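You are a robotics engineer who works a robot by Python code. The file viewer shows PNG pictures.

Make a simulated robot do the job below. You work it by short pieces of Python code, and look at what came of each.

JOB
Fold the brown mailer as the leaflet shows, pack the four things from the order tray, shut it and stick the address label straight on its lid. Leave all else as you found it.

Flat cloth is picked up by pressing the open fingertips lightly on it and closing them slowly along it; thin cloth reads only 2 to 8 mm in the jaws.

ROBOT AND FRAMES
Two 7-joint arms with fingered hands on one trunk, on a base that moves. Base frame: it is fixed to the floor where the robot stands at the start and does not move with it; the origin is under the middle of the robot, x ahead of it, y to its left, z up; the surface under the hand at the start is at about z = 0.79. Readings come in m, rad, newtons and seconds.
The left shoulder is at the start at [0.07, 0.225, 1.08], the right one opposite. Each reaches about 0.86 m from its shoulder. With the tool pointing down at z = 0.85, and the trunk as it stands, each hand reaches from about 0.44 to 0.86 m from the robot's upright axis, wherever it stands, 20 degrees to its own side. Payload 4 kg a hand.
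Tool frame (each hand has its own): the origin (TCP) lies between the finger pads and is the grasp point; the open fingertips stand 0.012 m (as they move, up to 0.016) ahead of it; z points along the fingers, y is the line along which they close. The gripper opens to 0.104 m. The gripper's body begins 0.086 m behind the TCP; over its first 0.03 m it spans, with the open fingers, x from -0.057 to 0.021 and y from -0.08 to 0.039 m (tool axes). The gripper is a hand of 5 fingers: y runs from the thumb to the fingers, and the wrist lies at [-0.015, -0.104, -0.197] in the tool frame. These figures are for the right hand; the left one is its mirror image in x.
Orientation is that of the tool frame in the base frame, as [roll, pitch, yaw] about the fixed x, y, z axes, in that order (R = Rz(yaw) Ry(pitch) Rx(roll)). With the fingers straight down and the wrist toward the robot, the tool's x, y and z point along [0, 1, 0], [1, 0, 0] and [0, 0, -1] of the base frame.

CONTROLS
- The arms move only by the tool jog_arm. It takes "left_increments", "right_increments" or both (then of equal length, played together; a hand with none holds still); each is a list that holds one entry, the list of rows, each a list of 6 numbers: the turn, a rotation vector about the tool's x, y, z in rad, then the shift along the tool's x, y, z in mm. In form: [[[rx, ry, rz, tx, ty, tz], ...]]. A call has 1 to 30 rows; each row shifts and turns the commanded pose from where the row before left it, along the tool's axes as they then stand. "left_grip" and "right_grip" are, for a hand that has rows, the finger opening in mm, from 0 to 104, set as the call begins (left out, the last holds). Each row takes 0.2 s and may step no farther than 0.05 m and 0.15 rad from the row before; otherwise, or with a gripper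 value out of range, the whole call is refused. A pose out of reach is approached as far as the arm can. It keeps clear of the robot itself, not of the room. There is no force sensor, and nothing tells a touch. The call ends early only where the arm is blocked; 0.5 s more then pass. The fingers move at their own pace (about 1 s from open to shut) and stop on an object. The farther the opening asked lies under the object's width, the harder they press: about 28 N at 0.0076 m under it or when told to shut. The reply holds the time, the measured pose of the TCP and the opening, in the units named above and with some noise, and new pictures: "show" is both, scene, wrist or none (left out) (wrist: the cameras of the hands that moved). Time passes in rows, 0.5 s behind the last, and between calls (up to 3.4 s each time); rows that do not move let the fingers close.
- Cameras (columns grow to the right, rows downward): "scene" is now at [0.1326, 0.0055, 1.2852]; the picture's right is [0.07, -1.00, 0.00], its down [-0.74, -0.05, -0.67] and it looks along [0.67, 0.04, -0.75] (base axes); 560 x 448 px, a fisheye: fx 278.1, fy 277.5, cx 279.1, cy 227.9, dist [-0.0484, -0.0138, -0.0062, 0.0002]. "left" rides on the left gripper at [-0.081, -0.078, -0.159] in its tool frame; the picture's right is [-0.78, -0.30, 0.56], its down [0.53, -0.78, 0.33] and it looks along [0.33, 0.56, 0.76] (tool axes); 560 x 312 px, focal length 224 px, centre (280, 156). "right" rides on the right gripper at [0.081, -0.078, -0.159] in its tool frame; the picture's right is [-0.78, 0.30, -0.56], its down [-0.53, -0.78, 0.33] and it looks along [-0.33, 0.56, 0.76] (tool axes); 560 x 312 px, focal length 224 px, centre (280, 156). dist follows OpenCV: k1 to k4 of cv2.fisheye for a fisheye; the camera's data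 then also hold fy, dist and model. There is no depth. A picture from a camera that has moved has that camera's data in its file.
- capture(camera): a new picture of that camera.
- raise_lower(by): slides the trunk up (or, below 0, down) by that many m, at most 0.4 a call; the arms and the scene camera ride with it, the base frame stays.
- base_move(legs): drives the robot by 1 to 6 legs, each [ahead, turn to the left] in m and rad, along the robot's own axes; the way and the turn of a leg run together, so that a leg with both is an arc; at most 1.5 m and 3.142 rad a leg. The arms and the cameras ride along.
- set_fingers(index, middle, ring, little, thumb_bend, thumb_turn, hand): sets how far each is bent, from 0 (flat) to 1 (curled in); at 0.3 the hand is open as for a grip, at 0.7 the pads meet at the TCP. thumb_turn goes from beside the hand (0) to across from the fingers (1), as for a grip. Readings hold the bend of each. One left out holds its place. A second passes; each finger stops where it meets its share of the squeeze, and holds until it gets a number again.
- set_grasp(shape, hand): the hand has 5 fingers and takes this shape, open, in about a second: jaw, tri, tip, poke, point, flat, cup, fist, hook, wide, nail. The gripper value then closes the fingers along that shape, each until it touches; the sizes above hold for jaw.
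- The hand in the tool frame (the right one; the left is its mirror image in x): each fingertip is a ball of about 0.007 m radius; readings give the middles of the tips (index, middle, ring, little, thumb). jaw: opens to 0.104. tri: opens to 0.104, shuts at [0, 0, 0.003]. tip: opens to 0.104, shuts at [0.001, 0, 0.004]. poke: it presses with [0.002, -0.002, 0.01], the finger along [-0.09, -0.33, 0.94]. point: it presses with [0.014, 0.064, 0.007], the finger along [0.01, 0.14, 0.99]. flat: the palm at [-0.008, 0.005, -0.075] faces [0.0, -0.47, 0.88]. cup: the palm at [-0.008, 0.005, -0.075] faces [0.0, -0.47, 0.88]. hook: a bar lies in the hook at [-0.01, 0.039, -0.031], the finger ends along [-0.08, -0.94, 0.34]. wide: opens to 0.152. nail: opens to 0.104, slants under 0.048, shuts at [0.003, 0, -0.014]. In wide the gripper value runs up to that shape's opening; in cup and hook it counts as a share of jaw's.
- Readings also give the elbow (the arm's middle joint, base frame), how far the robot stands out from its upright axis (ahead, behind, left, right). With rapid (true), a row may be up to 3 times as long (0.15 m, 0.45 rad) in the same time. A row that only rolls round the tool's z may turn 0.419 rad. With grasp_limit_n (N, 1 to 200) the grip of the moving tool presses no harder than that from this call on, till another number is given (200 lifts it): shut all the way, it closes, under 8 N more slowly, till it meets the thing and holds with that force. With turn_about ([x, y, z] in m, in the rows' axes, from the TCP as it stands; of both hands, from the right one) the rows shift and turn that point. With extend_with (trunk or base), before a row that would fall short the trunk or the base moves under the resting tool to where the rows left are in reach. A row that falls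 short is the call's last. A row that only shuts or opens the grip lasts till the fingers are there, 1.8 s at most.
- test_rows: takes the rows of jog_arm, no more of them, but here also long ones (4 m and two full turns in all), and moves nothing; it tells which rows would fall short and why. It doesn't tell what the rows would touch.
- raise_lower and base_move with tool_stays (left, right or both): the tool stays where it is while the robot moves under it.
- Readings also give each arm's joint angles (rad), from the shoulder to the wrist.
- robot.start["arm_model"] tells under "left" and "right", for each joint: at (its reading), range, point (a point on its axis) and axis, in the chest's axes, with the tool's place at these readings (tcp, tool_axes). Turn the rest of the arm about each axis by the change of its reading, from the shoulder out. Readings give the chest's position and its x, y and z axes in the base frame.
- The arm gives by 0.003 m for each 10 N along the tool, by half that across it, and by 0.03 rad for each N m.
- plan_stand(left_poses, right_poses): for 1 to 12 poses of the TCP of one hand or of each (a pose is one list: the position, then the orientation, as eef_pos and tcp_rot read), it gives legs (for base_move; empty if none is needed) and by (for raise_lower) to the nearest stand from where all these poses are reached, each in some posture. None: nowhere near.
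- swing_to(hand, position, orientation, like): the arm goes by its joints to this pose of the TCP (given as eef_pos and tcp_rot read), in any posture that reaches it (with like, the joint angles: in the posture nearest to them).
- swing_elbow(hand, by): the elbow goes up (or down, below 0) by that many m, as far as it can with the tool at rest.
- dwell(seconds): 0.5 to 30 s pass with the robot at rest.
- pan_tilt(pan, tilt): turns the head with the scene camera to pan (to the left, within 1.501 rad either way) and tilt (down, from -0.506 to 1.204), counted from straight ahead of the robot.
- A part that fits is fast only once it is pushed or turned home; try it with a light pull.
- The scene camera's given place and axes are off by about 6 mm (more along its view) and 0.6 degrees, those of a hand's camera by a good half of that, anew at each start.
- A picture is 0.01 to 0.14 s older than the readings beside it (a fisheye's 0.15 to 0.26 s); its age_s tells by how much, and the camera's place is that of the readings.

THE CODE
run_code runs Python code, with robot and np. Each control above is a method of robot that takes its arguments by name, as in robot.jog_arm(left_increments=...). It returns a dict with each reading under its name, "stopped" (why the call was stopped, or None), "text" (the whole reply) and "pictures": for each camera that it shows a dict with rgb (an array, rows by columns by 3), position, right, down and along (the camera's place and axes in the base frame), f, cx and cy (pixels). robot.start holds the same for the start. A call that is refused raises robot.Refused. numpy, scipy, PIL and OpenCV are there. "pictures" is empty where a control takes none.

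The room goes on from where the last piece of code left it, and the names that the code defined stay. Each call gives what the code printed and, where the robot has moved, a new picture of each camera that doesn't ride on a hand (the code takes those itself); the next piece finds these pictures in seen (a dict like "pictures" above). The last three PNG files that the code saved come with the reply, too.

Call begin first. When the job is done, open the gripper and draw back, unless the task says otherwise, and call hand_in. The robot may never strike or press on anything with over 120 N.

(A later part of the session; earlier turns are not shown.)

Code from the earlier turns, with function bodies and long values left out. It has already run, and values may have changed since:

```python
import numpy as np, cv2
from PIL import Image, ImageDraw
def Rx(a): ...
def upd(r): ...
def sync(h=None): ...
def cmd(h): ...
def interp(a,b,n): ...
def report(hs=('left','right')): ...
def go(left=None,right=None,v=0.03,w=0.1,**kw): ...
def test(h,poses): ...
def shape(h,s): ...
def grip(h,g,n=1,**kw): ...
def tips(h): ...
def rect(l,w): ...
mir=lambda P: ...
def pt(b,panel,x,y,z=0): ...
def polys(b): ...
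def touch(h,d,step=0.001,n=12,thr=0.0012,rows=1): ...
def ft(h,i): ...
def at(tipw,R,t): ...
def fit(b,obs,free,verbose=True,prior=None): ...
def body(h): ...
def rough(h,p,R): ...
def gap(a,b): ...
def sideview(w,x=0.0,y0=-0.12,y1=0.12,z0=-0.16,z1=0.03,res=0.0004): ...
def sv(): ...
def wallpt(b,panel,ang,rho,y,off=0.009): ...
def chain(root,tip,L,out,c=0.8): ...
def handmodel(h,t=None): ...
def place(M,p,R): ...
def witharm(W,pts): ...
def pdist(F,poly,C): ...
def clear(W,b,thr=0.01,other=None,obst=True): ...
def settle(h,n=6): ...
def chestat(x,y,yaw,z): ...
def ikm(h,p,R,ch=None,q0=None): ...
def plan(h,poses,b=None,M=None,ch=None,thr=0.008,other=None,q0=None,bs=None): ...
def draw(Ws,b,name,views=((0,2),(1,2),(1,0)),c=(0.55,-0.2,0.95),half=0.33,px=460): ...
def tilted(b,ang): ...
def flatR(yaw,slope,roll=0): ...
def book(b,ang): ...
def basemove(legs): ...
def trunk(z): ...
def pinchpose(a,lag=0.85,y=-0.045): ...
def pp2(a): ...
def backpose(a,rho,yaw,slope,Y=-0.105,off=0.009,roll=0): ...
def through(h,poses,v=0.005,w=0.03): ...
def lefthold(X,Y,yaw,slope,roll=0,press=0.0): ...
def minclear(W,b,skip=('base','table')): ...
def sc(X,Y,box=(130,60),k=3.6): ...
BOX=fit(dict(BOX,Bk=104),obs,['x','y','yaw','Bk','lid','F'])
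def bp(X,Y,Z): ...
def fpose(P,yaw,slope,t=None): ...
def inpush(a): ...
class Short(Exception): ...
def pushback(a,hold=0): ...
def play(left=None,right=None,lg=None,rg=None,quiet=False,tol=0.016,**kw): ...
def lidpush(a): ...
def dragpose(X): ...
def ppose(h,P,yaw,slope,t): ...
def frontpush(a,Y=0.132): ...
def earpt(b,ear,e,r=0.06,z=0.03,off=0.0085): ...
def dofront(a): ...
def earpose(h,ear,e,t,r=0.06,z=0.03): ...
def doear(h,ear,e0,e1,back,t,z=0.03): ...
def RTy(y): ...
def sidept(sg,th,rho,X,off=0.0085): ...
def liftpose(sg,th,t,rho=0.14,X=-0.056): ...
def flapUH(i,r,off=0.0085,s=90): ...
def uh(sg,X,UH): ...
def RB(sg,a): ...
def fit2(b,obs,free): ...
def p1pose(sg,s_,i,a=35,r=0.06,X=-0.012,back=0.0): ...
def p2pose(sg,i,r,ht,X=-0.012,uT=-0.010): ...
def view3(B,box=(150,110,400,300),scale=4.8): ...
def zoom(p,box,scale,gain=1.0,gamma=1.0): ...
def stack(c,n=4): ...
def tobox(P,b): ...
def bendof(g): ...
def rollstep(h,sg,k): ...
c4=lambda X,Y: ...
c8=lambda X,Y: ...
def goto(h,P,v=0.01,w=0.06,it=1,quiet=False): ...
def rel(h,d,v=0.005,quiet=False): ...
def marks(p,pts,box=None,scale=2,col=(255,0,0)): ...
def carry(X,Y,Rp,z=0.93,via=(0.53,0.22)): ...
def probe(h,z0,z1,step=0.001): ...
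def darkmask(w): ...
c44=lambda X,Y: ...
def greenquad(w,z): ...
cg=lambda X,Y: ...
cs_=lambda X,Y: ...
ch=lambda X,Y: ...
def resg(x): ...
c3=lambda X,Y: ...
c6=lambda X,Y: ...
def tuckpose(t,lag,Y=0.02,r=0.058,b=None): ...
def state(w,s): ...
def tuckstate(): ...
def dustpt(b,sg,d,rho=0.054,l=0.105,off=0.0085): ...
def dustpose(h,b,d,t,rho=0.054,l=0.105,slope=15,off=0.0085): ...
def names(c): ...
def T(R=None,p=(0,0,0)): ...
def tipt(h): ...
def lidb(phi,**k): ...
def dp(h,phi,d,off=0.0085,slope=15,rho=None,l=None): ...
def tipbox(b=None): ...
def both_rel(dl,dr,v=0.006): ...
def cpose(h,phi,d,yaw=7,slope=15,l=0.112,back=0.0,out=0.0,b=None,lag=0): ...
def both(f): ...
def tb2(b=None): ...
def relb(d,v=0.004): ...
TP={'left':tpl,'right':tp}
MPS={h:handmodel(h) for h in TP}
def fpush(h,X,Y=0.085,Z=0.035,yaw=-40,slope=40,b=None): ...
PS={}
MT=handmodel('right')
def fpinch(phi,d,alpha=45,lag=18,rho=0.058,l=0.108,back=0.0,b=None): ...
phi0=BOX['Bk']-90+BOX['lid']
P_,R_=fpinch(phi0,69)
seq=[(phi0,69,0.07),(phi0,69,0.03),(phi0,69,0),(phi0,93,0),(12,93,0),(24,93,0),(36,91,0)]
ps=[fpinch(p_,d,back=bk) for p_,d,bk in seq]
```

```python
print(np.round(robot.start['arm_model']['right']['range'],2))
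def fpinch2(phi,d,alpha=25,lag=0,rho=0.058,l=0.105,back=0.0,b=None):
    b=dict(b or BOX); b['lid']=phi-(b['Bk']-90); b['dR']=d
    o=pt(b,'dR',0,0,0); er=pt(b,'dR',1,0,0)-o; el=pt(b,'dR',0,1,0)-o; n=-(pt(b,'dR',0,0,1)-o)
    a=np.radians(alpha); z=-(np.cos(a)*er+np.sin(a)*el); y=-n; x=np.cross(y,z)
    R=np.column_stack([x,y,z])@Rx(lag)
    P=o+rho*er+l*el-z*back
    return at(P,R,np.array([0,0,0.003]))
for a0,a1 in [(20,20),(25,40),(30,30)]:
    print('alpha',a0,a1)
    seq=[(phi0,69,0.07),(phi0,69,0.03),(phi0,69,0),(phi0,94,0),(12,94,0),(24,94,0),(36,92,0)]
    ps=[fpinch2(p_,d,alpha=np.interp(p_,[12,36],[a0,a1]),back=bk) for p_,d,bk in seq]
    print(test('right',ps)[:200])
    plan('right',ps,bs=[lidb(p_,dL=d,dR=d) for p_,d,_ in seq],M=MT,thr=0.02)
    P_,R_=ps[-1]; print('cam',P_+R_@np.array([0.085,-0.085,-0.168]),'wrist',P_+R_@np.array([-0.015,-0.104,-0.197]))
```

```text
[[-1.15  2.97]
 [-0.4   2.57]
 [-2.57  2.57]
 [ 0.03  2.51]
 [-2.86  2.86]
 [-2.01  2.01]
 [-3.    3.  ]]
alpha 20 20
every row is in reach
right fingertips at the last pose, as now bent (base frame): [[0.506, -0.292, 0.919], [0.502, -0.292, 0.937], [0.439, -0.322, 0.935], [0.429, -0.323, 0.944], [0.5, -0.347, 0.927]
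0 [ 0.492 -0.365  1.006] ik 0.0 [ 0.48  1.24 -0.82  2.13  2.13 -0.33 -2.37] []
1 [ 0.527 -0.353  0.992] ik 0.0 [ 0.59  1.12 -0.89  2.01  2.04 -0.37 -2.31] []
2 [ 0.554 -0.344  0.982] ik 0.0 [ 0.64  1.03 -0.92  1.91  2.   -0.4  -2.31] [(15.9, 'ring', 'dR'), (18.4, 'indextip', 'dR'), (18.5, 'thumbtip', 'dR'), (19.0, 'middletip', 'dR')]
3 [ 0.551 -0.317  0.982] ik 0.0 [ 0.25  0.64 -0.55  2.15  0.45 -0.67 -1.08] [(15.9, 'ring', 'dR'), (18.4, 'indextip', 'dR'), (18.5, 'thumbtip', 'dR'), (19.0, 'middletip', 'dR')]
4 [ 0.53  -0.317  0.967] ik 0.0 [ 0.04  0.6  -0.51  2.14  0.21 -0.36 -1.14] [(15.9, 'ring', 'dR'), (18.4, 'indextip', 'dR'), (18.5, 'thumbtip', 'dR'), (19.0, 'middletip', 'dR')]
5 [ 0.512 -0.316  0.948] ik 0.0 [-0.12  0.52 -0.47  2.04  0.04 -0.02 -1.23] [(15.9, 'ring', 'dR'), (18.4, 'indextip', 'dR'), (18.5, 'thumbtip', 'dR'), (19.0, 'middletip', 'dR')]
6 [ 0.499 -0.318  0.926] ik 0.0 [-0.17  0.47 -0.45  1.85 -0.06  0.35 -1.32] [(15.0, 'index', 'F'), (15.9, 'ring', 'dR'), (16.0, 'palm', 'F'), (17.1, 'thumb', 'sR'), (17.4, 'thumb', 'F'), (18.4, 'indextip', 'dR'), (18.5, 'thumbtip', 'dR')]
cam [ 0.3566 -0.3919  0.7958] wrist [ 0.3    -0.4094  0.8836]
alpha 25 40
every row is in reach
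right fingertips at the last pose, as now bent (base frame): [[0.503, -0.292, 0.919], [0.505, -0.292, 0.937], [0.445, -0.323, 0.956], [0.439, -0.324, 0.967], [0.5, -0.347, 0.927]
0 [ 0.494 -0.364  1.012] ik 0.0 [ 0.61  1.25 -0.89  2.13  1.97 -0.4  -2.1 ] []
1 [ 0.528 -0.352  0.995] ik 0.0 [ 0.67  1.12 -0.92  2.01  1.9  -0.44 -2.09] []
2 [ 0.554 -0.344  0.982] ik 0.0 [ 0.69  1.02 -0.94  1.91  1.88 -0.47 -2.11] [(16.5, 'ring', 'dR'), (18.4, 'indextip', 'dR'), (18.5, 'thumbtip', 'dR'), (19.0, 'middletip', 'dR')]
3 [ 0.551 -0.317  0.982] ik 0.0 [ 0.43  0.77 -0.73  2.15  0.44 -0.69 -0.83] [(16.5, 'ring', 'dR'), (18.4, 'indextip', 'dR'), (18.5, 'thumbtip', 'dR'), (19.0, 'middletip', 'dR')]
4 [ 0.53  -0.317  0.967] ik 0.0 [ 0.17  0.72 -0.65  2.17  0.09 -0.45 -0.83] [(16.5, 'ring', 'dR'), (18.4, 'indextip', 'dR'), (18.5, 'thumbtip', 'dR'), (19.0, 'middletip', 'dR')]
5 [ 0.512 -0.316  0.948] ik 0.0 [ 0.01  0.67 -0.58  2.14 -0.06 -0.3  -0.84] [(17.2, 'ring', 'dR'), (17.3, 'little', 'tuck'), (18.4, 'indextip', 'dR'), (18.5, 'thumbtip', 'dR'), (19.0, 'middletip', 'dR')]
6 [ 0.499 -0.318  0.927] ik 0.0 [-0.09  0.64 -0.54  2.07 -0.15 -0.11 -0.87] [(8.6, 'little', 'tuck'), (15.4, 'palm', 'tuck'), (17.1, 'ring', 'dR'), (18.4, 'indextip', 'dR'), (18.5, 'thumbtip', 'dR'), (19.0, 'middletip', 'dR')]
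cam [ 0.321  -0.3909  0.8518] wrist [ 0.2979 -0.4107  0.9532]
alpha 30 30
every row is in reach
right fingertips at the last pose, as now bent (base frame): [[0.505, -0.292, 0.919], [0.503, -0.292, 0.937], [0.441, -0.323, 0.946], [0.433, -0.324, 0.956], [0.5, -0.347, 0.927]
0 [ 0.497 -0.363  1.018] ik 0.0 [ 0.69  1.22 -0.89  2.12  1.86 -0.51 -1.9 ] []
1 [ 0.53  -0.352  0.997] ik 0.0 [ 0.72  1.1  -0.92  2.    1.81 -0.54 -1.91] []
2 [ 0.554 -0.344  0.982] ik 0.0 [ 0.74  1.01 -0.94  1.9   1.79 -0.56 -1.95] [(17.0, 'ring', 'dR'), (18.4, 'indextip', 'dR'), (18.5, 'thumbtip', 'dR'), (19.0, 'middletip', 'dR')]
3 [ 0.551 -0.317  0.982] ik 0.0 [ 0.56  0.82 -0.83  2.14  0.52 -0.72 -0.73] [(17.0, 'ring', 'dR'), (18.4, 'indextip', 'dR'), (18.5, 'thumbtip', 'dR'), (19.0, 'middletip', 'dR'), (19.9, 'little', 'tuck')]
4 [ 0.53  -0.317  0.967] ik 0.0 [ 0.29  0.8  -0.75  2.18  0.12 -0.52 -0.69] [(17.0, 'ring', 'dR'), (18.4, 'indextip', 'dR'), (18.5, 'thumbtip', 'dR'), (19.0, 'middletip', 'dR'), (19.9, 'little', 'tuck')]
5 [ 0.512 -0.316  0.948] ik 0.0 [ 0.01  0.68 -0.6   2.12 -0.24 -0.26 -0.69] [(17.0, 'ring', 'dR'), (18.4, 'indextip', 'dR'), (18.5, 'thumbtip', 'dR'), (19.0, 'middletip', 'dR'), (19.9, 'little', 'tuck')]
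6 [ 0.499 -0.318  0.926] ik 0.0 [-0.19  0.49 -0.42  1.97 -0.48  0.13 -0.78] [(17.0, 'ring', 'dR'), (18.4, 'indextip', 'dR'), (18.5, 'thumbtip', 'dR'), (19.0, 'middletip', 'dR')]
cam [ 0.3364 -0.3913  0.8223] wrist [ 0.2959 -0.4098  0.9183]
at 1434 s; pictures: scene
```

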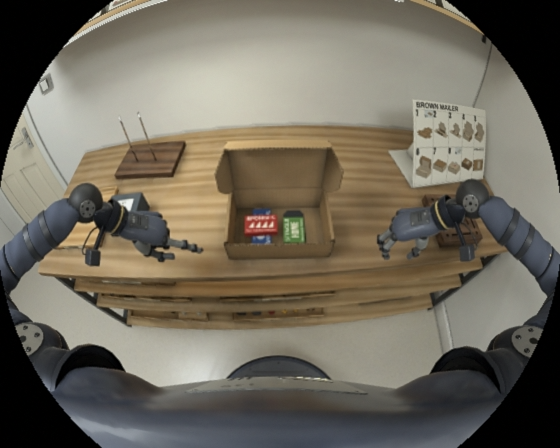

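```python
AL=30
tpl=tipt('left')[0]; RHO=0.045
pre=fpinch2(phi0,69,alpha=AL,back=0.07)
mid=(np.array([0.42,-0.43,1.0]),interp(cmd('right'),pre,2)[0][1])
psr=[mid,pre,fpinch2(phi0,69,alpha=AL,back=0.04)]
psl2=[ppose('left',pt(BOX,'base',-0.03,0.21,0.19),-5,20,tpl),dp('left',phi0,75,0.05),dp('left',phi0,75,0.025)]
t1=test('right',psr); t2=test('left',psl2); print(t1[:100],t2[:100])
plan('right',interp(cmd('right'),mid,3)+interp(mid,pre,3),b=BOX,M=MT,thr=0.02)
if t1.startswith('every') and t2.startswith('every'):
    for a,c in zip(psl2,psr): go(left=a,right=c,v=0.012,w=0.07)
w,w2,s=view3(BOX,(140,100,420,290),4.2)
```

```text
every row is in reach
right fingertips at the last pose, as now bent (base frame): [[0.511, -0.33, 0 every row is in reach
left fingertips at the last pose, as now bent (base frame): [[0.582, -0.051, 0
0 [ 0.394 -0.453  0.942] ik 0.0 [ 0.76  1.37 -0.98  2.17  1.63 -0.94 -0.82] []
1 [ 0.407 -0.441  0.971] ik 0.0 [ 0.77  1.41 -0.94  2.22  1.66 -0.84 -0.97] []
2 [ 0.42 -0.43  1.  ] ik 0.0 [ 0.77  1.45 -0.91  2.26  1.72 -0.74 -1.15] []
3 [ 0.446 -0.408  1.006] ik 0.0 [ 0.75  1.39 -0.91  2.24  1.71 -0.64 -1.33] []
4 [ 0.471 -0.386  1.012] ik 0.0 [ 0.72  1.31 -0.91  2.19  1.75 -0.56 -1.58] []
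5 [ 0.497 -0.363  1.018] ik 0.0 [ 0.68  1.22 -0.88  2.12  1.85 -0.51 -1.89] []
left p [0.5134 0.0975 0.9478] err mm [-0.6  0.3  0.8] deg [-0.2 -0.1 -0.1] w 0.0478 q [ 0.94  1.15 -1.02  1.57  2.07 -1.22 -1.26]
right p [ 0.4196 -0.4303  0.9996] err mm [-0.4 -0.3 -0.4] deg [-0.3  0.  -0. ] w 0.0386 q [ 0.82  1.46 -0.96  2.26  1.72 -0.74 -1.15]
left p [0.5991 0.0583 0.9491] err mm [-0.6 -0.6  0.6] deg [-0.2  0.1 -0.1] w 0.0478 q [ 1.06  0.84 -1.01  1.14  2.05 -1.37 -1.39]
right p [ 0.4959 -0.3649  1.0183] err mm [-1.1 -1.4  0.7] deg [-0.3  0.1 -0.4] w 0.0386 q [ 0.71  1.23 -0.92  2.13  1.84 -0.49 -1.88]
left p [0.5929 0.034  0.9485] err mm [ 0.4 -1.  -0.1] deg [-0.1  0.1 -0.1] w 0.0478 q [ 1.04  0.83 -1.01  1.22  2.03 -1.31 -1.32]
right p [ 0.5211 -0.355   1.0044] err mm [-0.3 -0.1  1.9] deg [-0.2  0.1  0.2] w 0.0386 q [ 0.73  1.13 -0.93  2.03  1.82 -0.53 -1.91]
at 1440 s; pictures: scene, w.png, look.png
```

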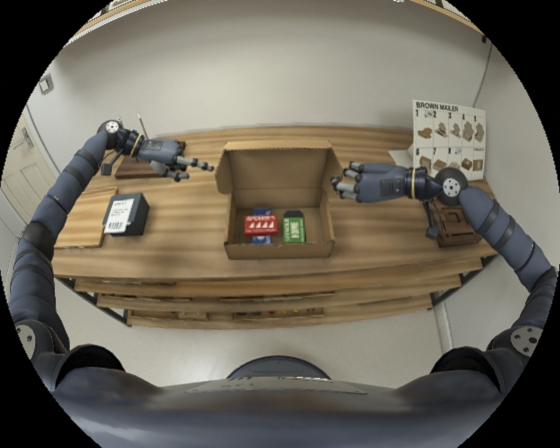

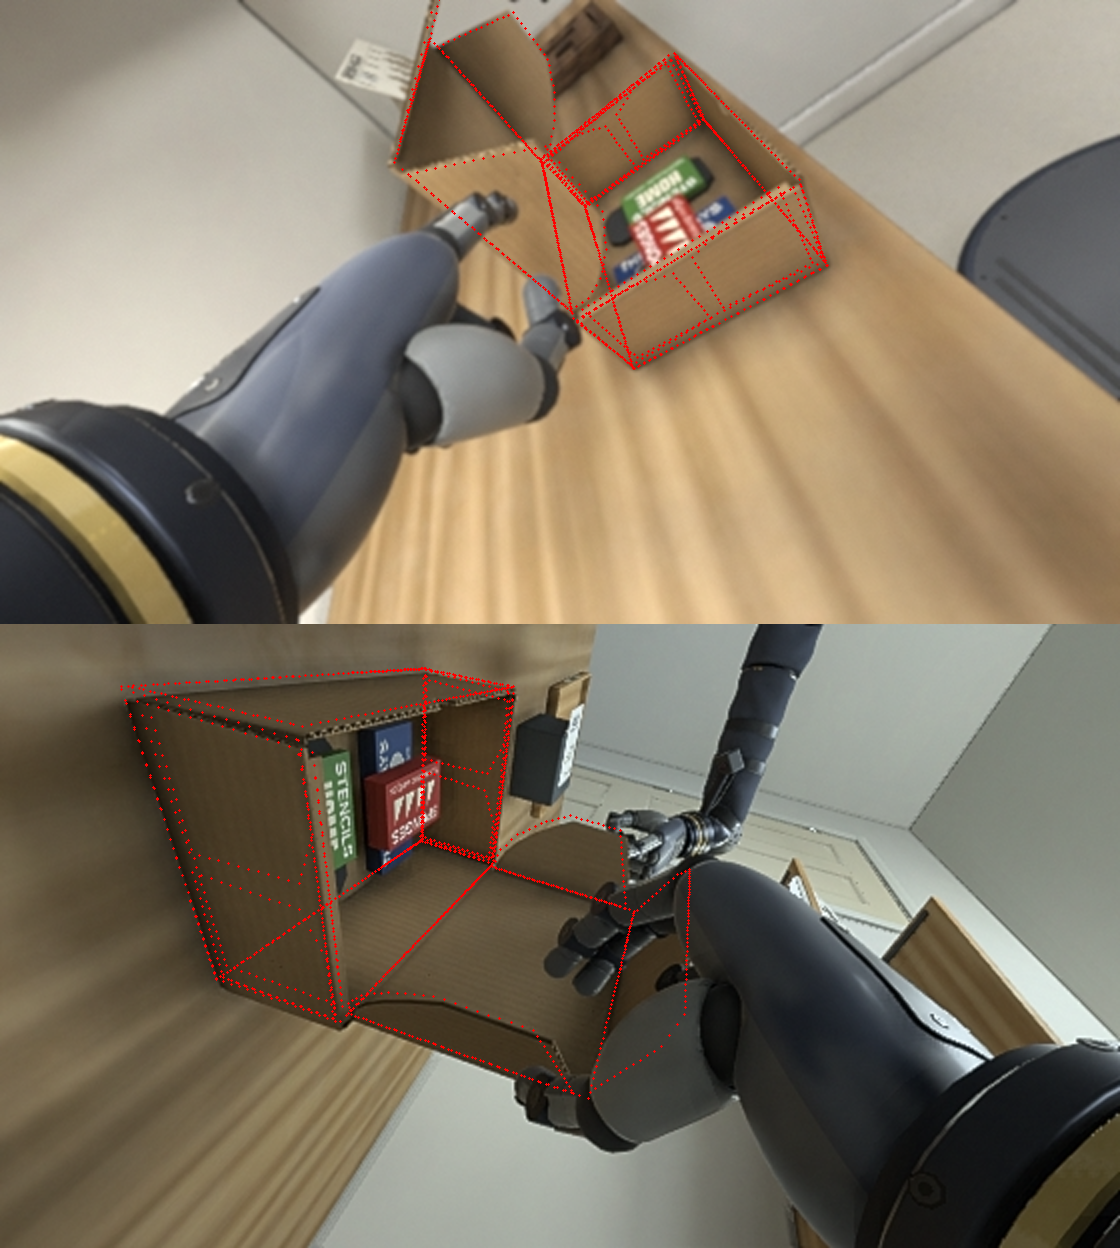

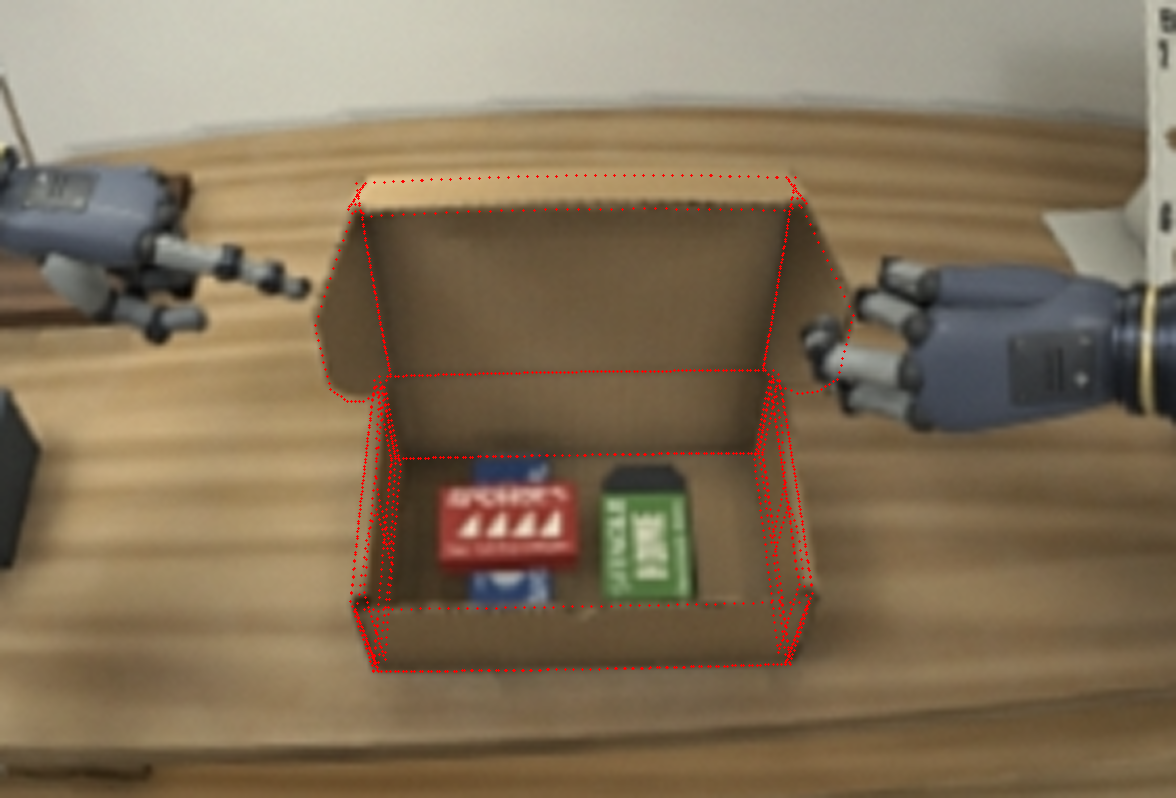

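```python
BOX.update(x=0.5325,yaw=-1.5)
go(right=fpinch2(phi0,69,alpha=AL,back=0.0),left=dp('left',phi0,75,0.014),v=0.005,w=0.05)
r=grip('right',0,n=6,grasp_limit_n=18)
report(); print(np.round(tipt('right'),4))
w,w2,s=view3(BOX,(140,100,420,290),4.2)
```

```text
left p [0.5889 0.0248 0.9481] err mm [-0.7  0.1 -0.5] deg [-0.1  0.1 -0.4] w 0.0478 q [ 1.03  0.83 -1.01  1.25  2.02 -1.29 -1.3 ]
right p [ 0.5556 -0.3432  0.9818] err mm [-0.7  0.2 -0.5] deg [-0.2  0.1 -0.1] w 0.0386 q [ 0.74  1.   -0.95  1.89  1.8  -0.56 -1.96]
left p [0.5885 0.0247 0.9484] err mm [-1.1 -0.  -0.2] deg [-0.1  0.1 -0.4] w 0.0478 q [ 1.03  0.83 -1.01  1.25  2.02 -1.29 -1.3 ]
right p [ 0.5562 -0.343   0.9838] err mm [-0.1  0.4  1.5] deg [-0.1 -0.  -0.3] w 0.0 q [ 0.74  1.   -0.94  1.89  1.8  -0.56 -1.96]
[[ 0.0115  0.0018  0.0039]
 [-0.0093  0.0024  0.0028]
 [-0.0249 -0.0045 -0.0649]
 [-0.0373 -0.0064 -0.0707]
 [ 0.0022 -0.0102  0.0038]]
at 1445 s; pictures: scene, w.png, look.png
```

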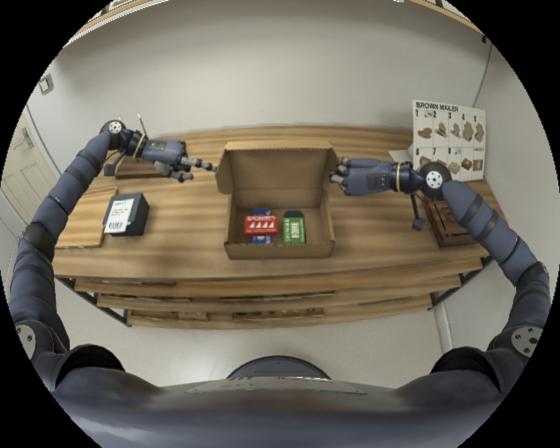

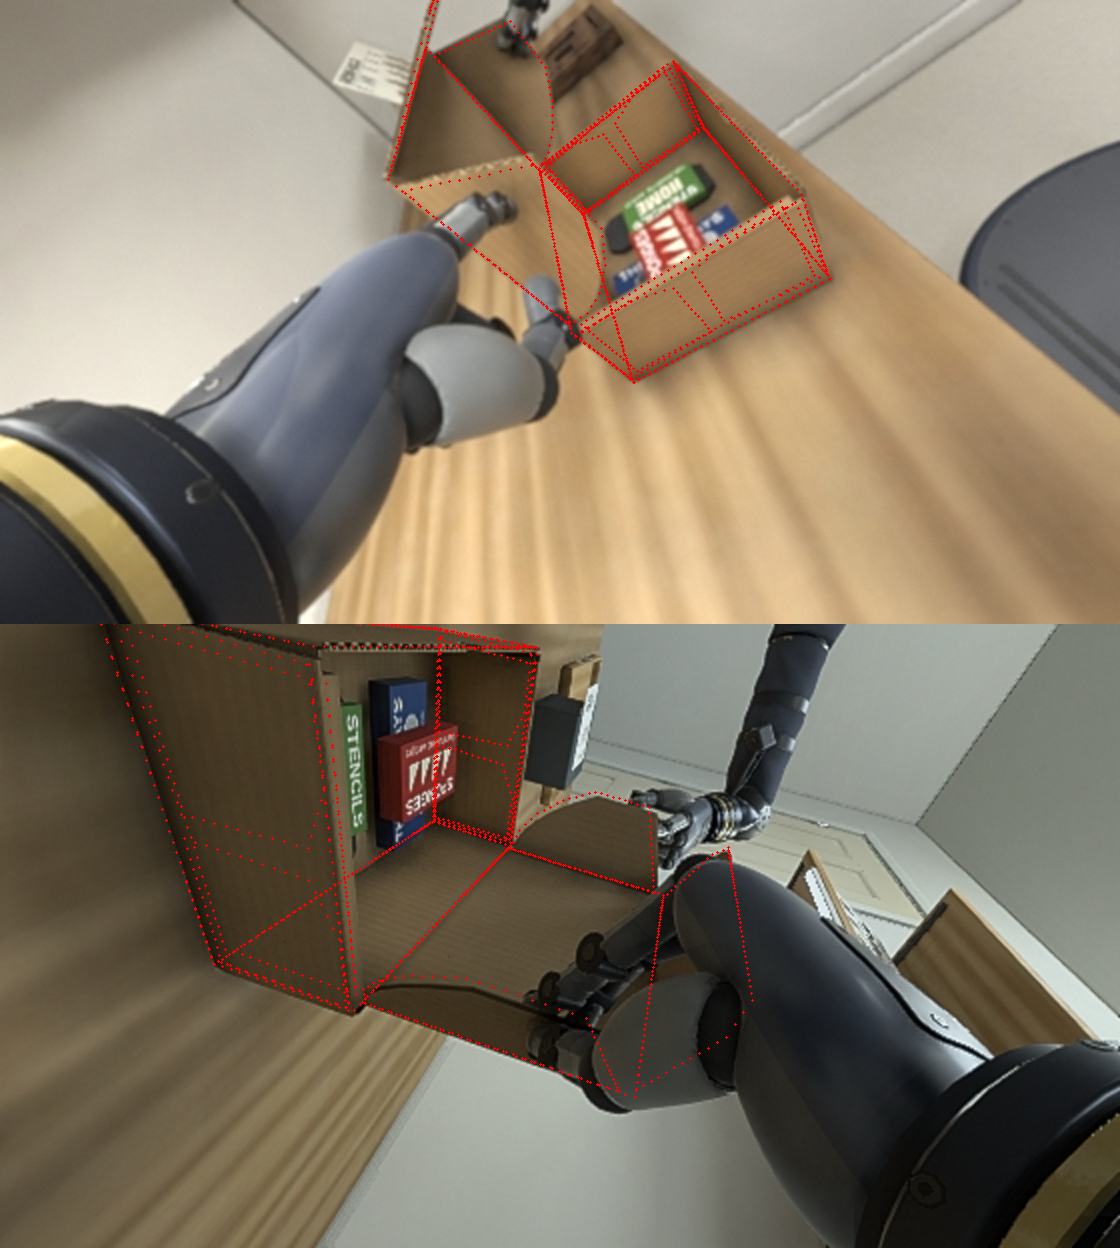

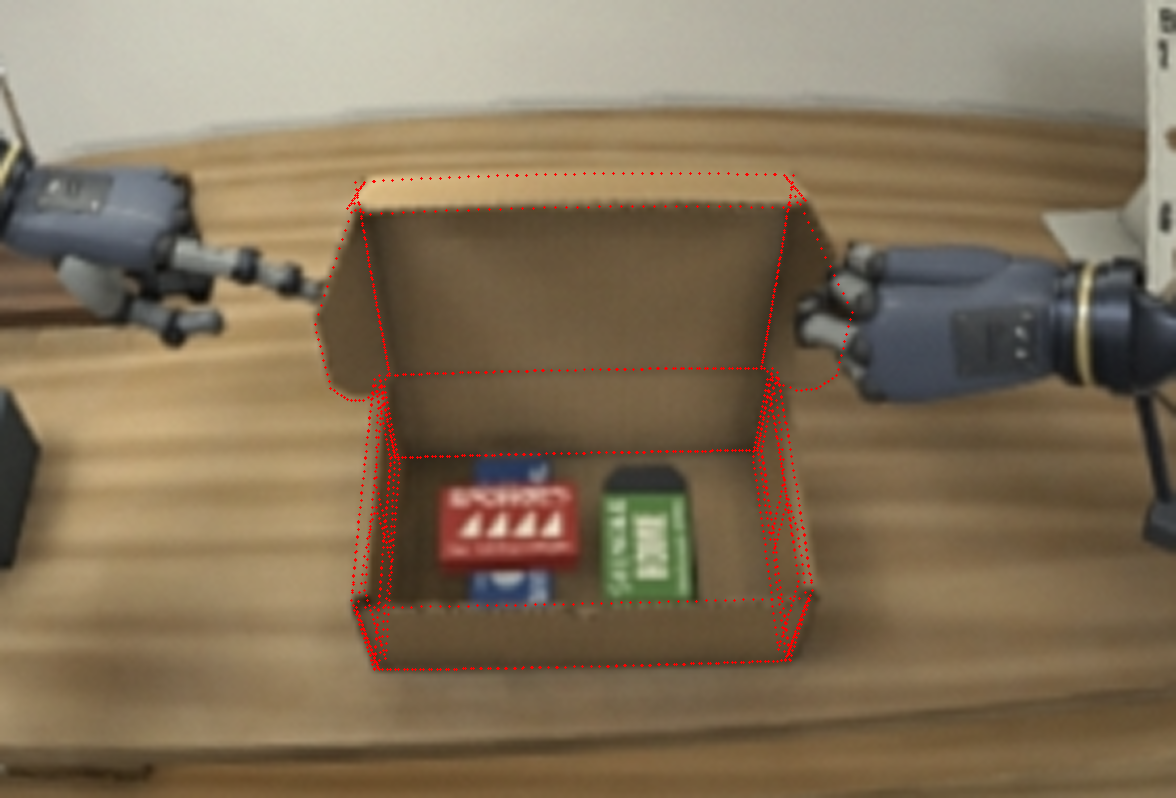

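```python
def fp3(phi,d,alpha=30,yoff=-0.004,**k):
    P_,R_=fpinch2(phi,d,alpha=alpha,**k); return (P_-R_@np.array([0,yoff,0]),R_)
def dest():
    tr=tips('right'); c=tobox((tr[0]+tr[1])/4+tr[4]/2,BOX); q=tobox(tips('left')[0],BOX)
    print('pinch box',np.round(c,4),'dR~',round(90+np.degrees(np.arcsin((0.118+c[1])/0.058)),1),'| left tip',np.round(q,4),'dL~',round(90+np.degrees(np.arcsin((0.1265-q[1])/0.045)),1))
n=12
play(right=[fp3(phi0,d,yoff=y_) for d,y_ in zip(np.linspace(69,95,n),np.linspace(0,-0.004,n))],left=[dp('left',phi0,d) for d in np.linspace(70,96,n)],quiet=True)
dest()
ph=np.linspace(phi0,12,9)[1:]
play(right=[fp3(p_,95) for p_ in ph],left=[dp('left',p_,96) for p_ in ph],quiet=True)
report(); dest()
w,w2,s=view3(lidb(12,dL=96,dR=95),(140,100,420,290),4.2)
```

```text
pinch box [ 0.0265 -0.1142  0.1895] dR~ 93.7 | left tip [0.0361 0.1181 0.2077] dL~ 100.7
left p [0.5532 0.0049 0.9367] err mm [-0.2  0.4  0.3] deg [-0.2  0.1 -0.4] w 0.0514 q [ 0.95  0.93 -1.03  1.5   2.   -1.1  -1.15]
right p [ 0.5309 -0.3116  0.9684] err mm [-1.4  0.2  1.2] deg [0.1 0.1 0. ] w 0.0 q [ 0.28  0.76 -0.73  2.18  0.12 -0.55 -0.72]
pinch box [ 0.0048 -0.1122  0.1799] dR~ 95.7 | left tip [0.0066 0.1187 0.192 ] dL~ 99.9
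at 1451 s; pictures: scene, w.png, look.png
```

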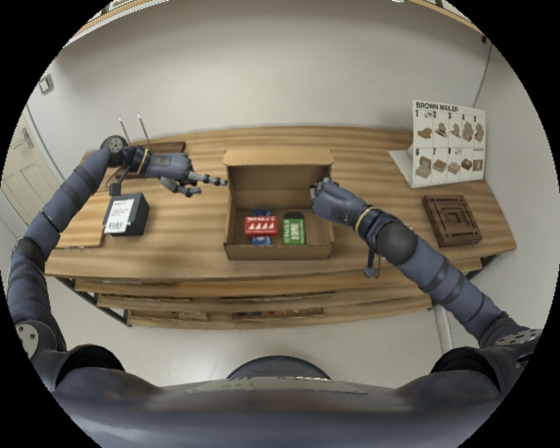

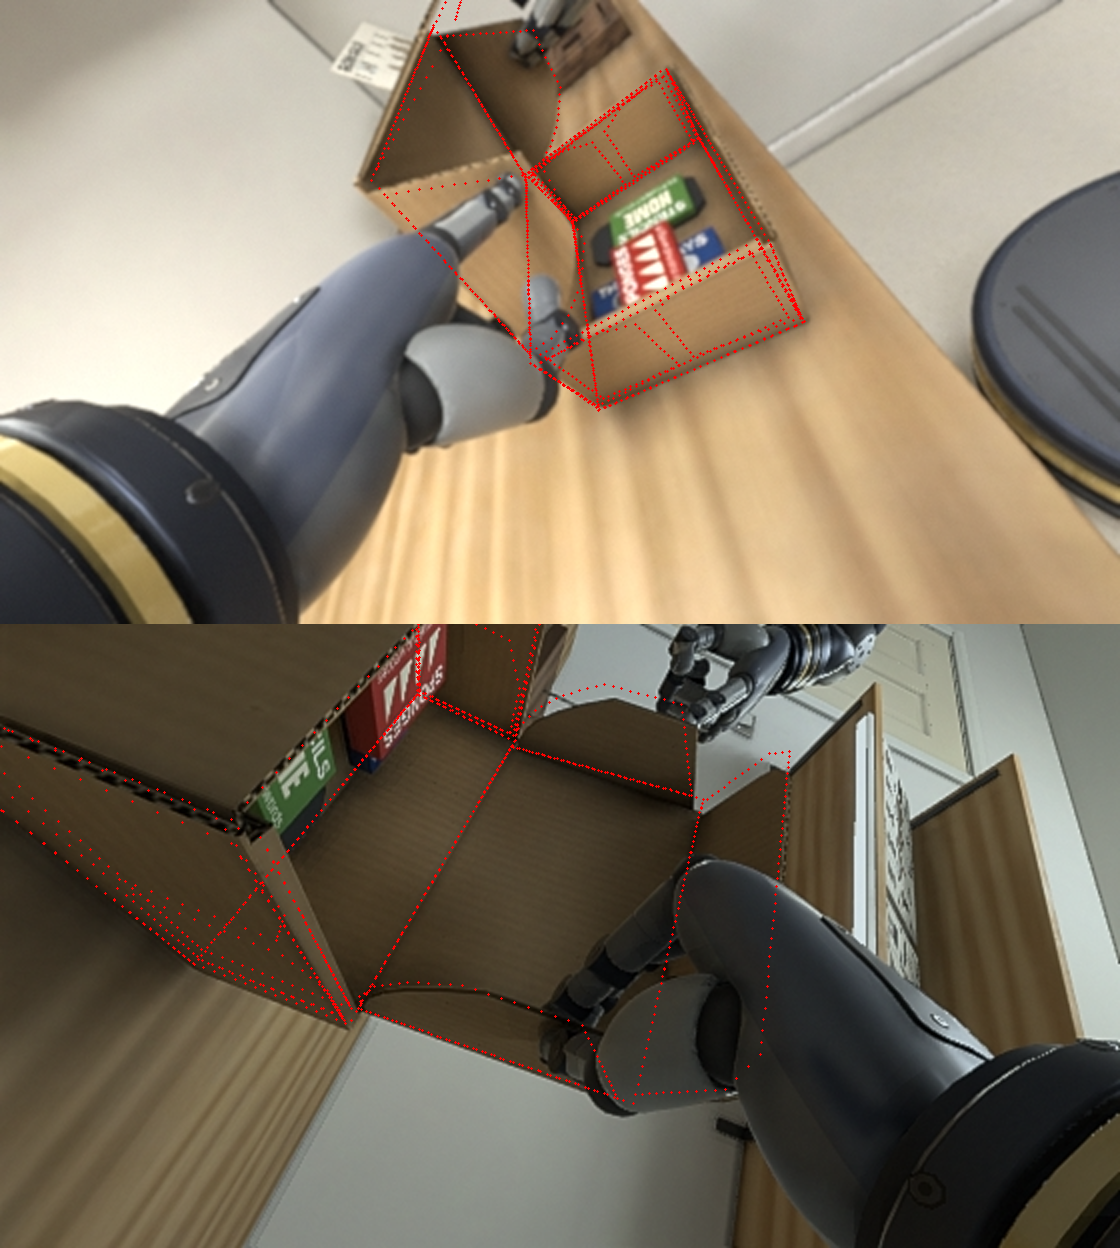

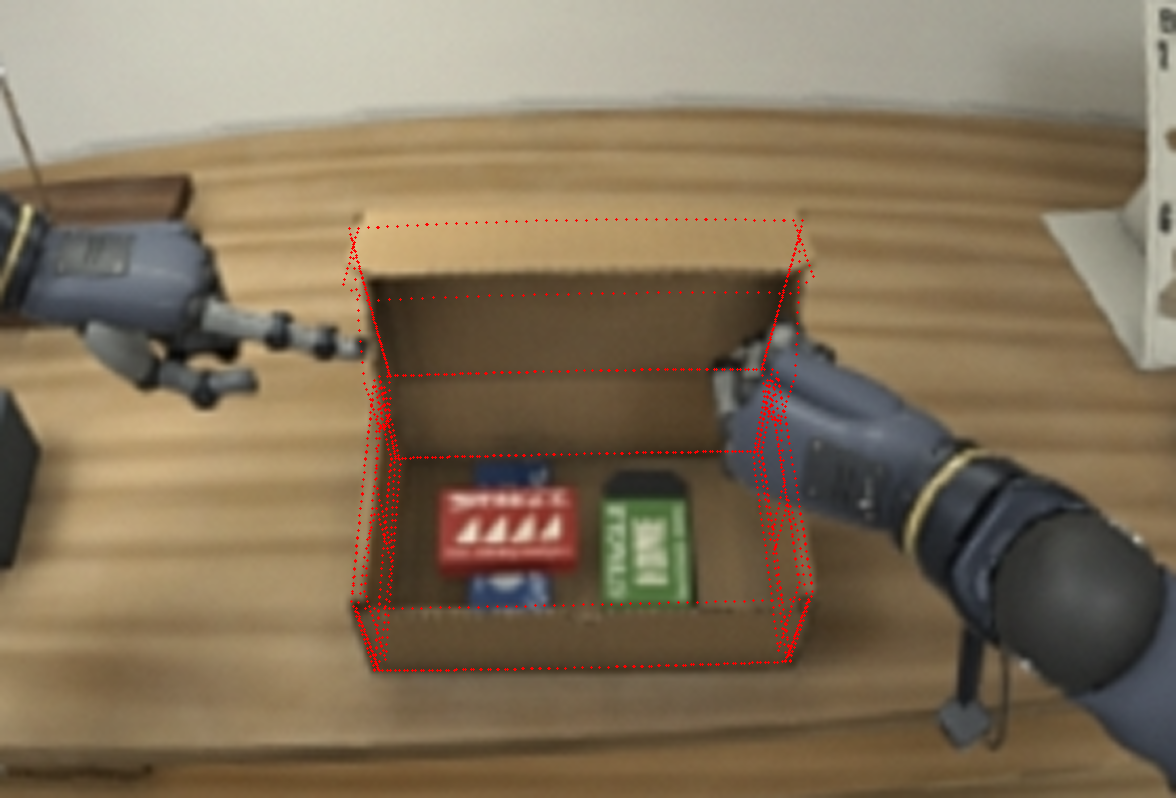

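```python
tpl=tipt('left')[0]; print(tpl)
BOX.update(x=0.531)
n=10
ph=np.linspace(12,26,n+1)[1:]
Ls=np.linspace(0.118,0.104,n); Rs=np.linspace(0.05,0.042,n)
play(right=[fp3(p_,95,b=dict(BOX,x=0.5325)) for p_ in ph],left=[dp('left',p_-2,98,rho=r_,l=l_) for p_,r_,l_ in zip(ph,Rs,Ls)],quiet=True)
report(); dest()
w,w2,s=view3(lidb(23,dL=98,dR=95),(140,100,420,290),4.2)
```

```text
[-0.0193  0.0963 -0.0255]
left p [0.5441 0.0058 0.907 ] err mm [-2.  -1.3  0.4] deg [-0.3  0.  -0.5] w 0.0437 q [ 0.88  0.93 -1.03  1.49  1.99 -1.06 -1.2 ]
right p [ 0.5101 -0.3103  0.9492] err mm [-2.4  0.9  4.3] deg [ 0.2 -0.4  0.1] w 0.0 q [-0.04  0.6  -0.56  2.1  -0.25 -0.2  -0.77]
pinch box [-0.0153 -0.1105  0.1561] dR~ 97.4 | left tip [0.0034 0.1261 0.1519] dL~ 90.5
at 1453 s; pictures: scene, w.png, look.png
```

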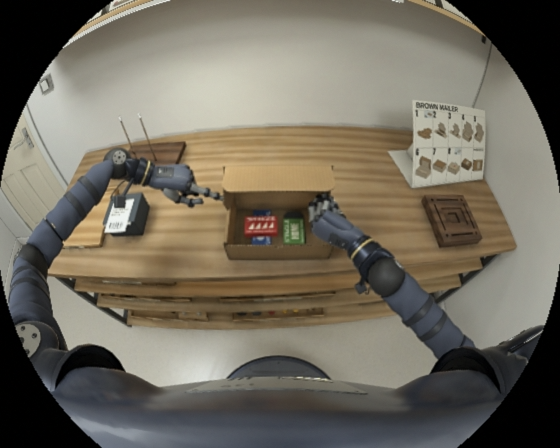

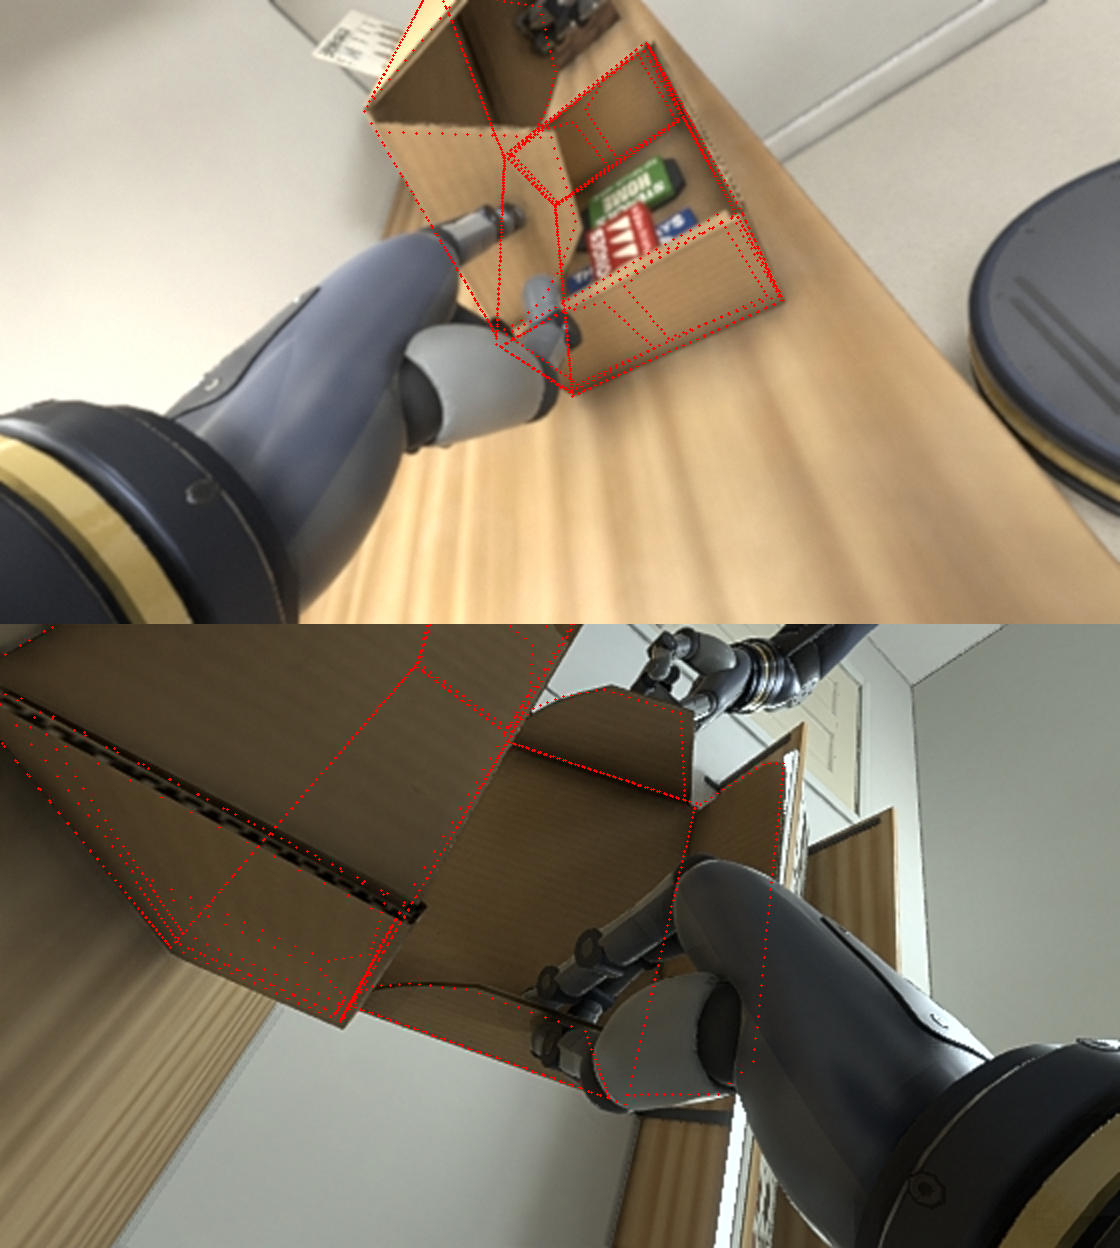

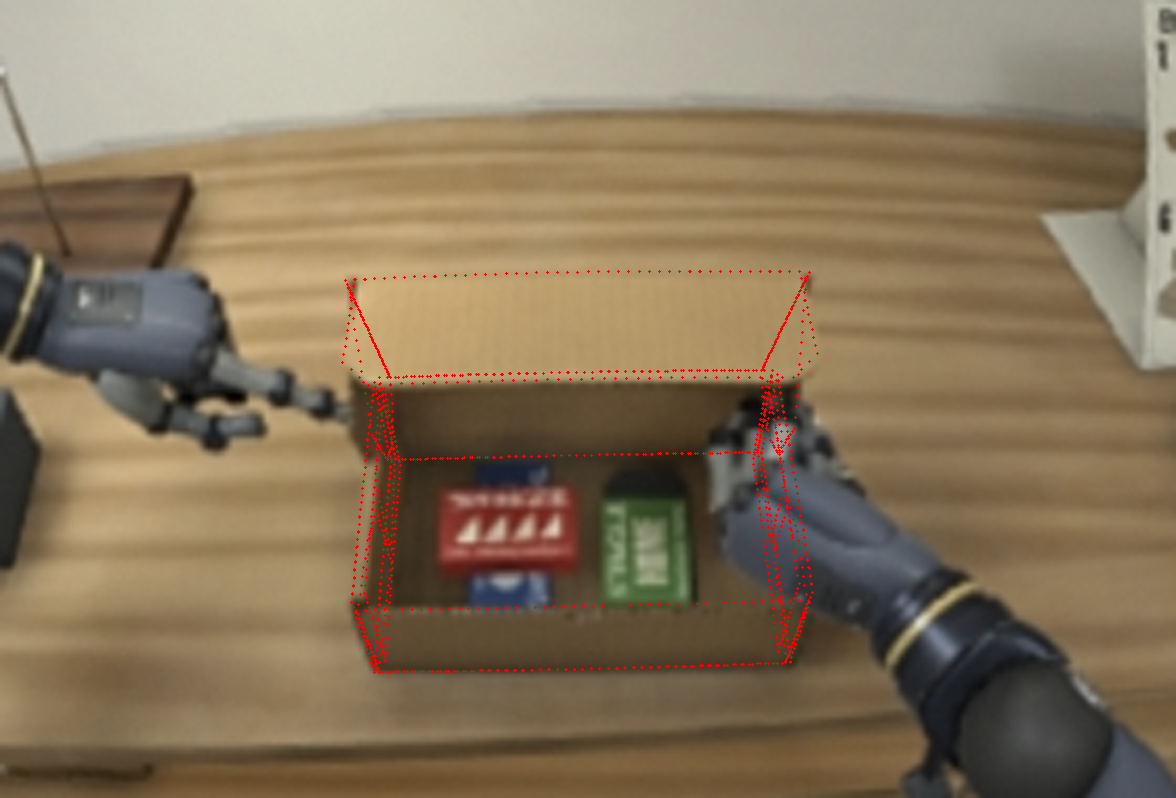

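```python
tpl=tipt('left')[0]; print(tpl)
go(left=dp('left',23,97,rho=0.045,l=0.104),v=0.002)
dest()
w,w2,s=view3(None,(140,100,420,290),4.2)
a=stack('left',3)
Image.fromarray(a['rgb']).crop((200,40,400,220)).resize((1200,1080),Image.BICUBIC).save('z.png')
```

```text
[-0.0145  0.088  -0.0165]
left p [0.5408 0.001  0.9177] err mm [-0.1  0.   0.2] deg [-0.3  0.1 -0.1] w 0.0474 q [ 0.89  0.95 -1.03  1.54  1.98 -1.06 -1.16]
pinch box [-0.0131 -0.1109  0.1547] dR~ 97.0 | left tip [0.004  0.1174 0.1669] dL~ 101.7
at 1455 s; pictures: scene, w.png, look.png, z.png
```

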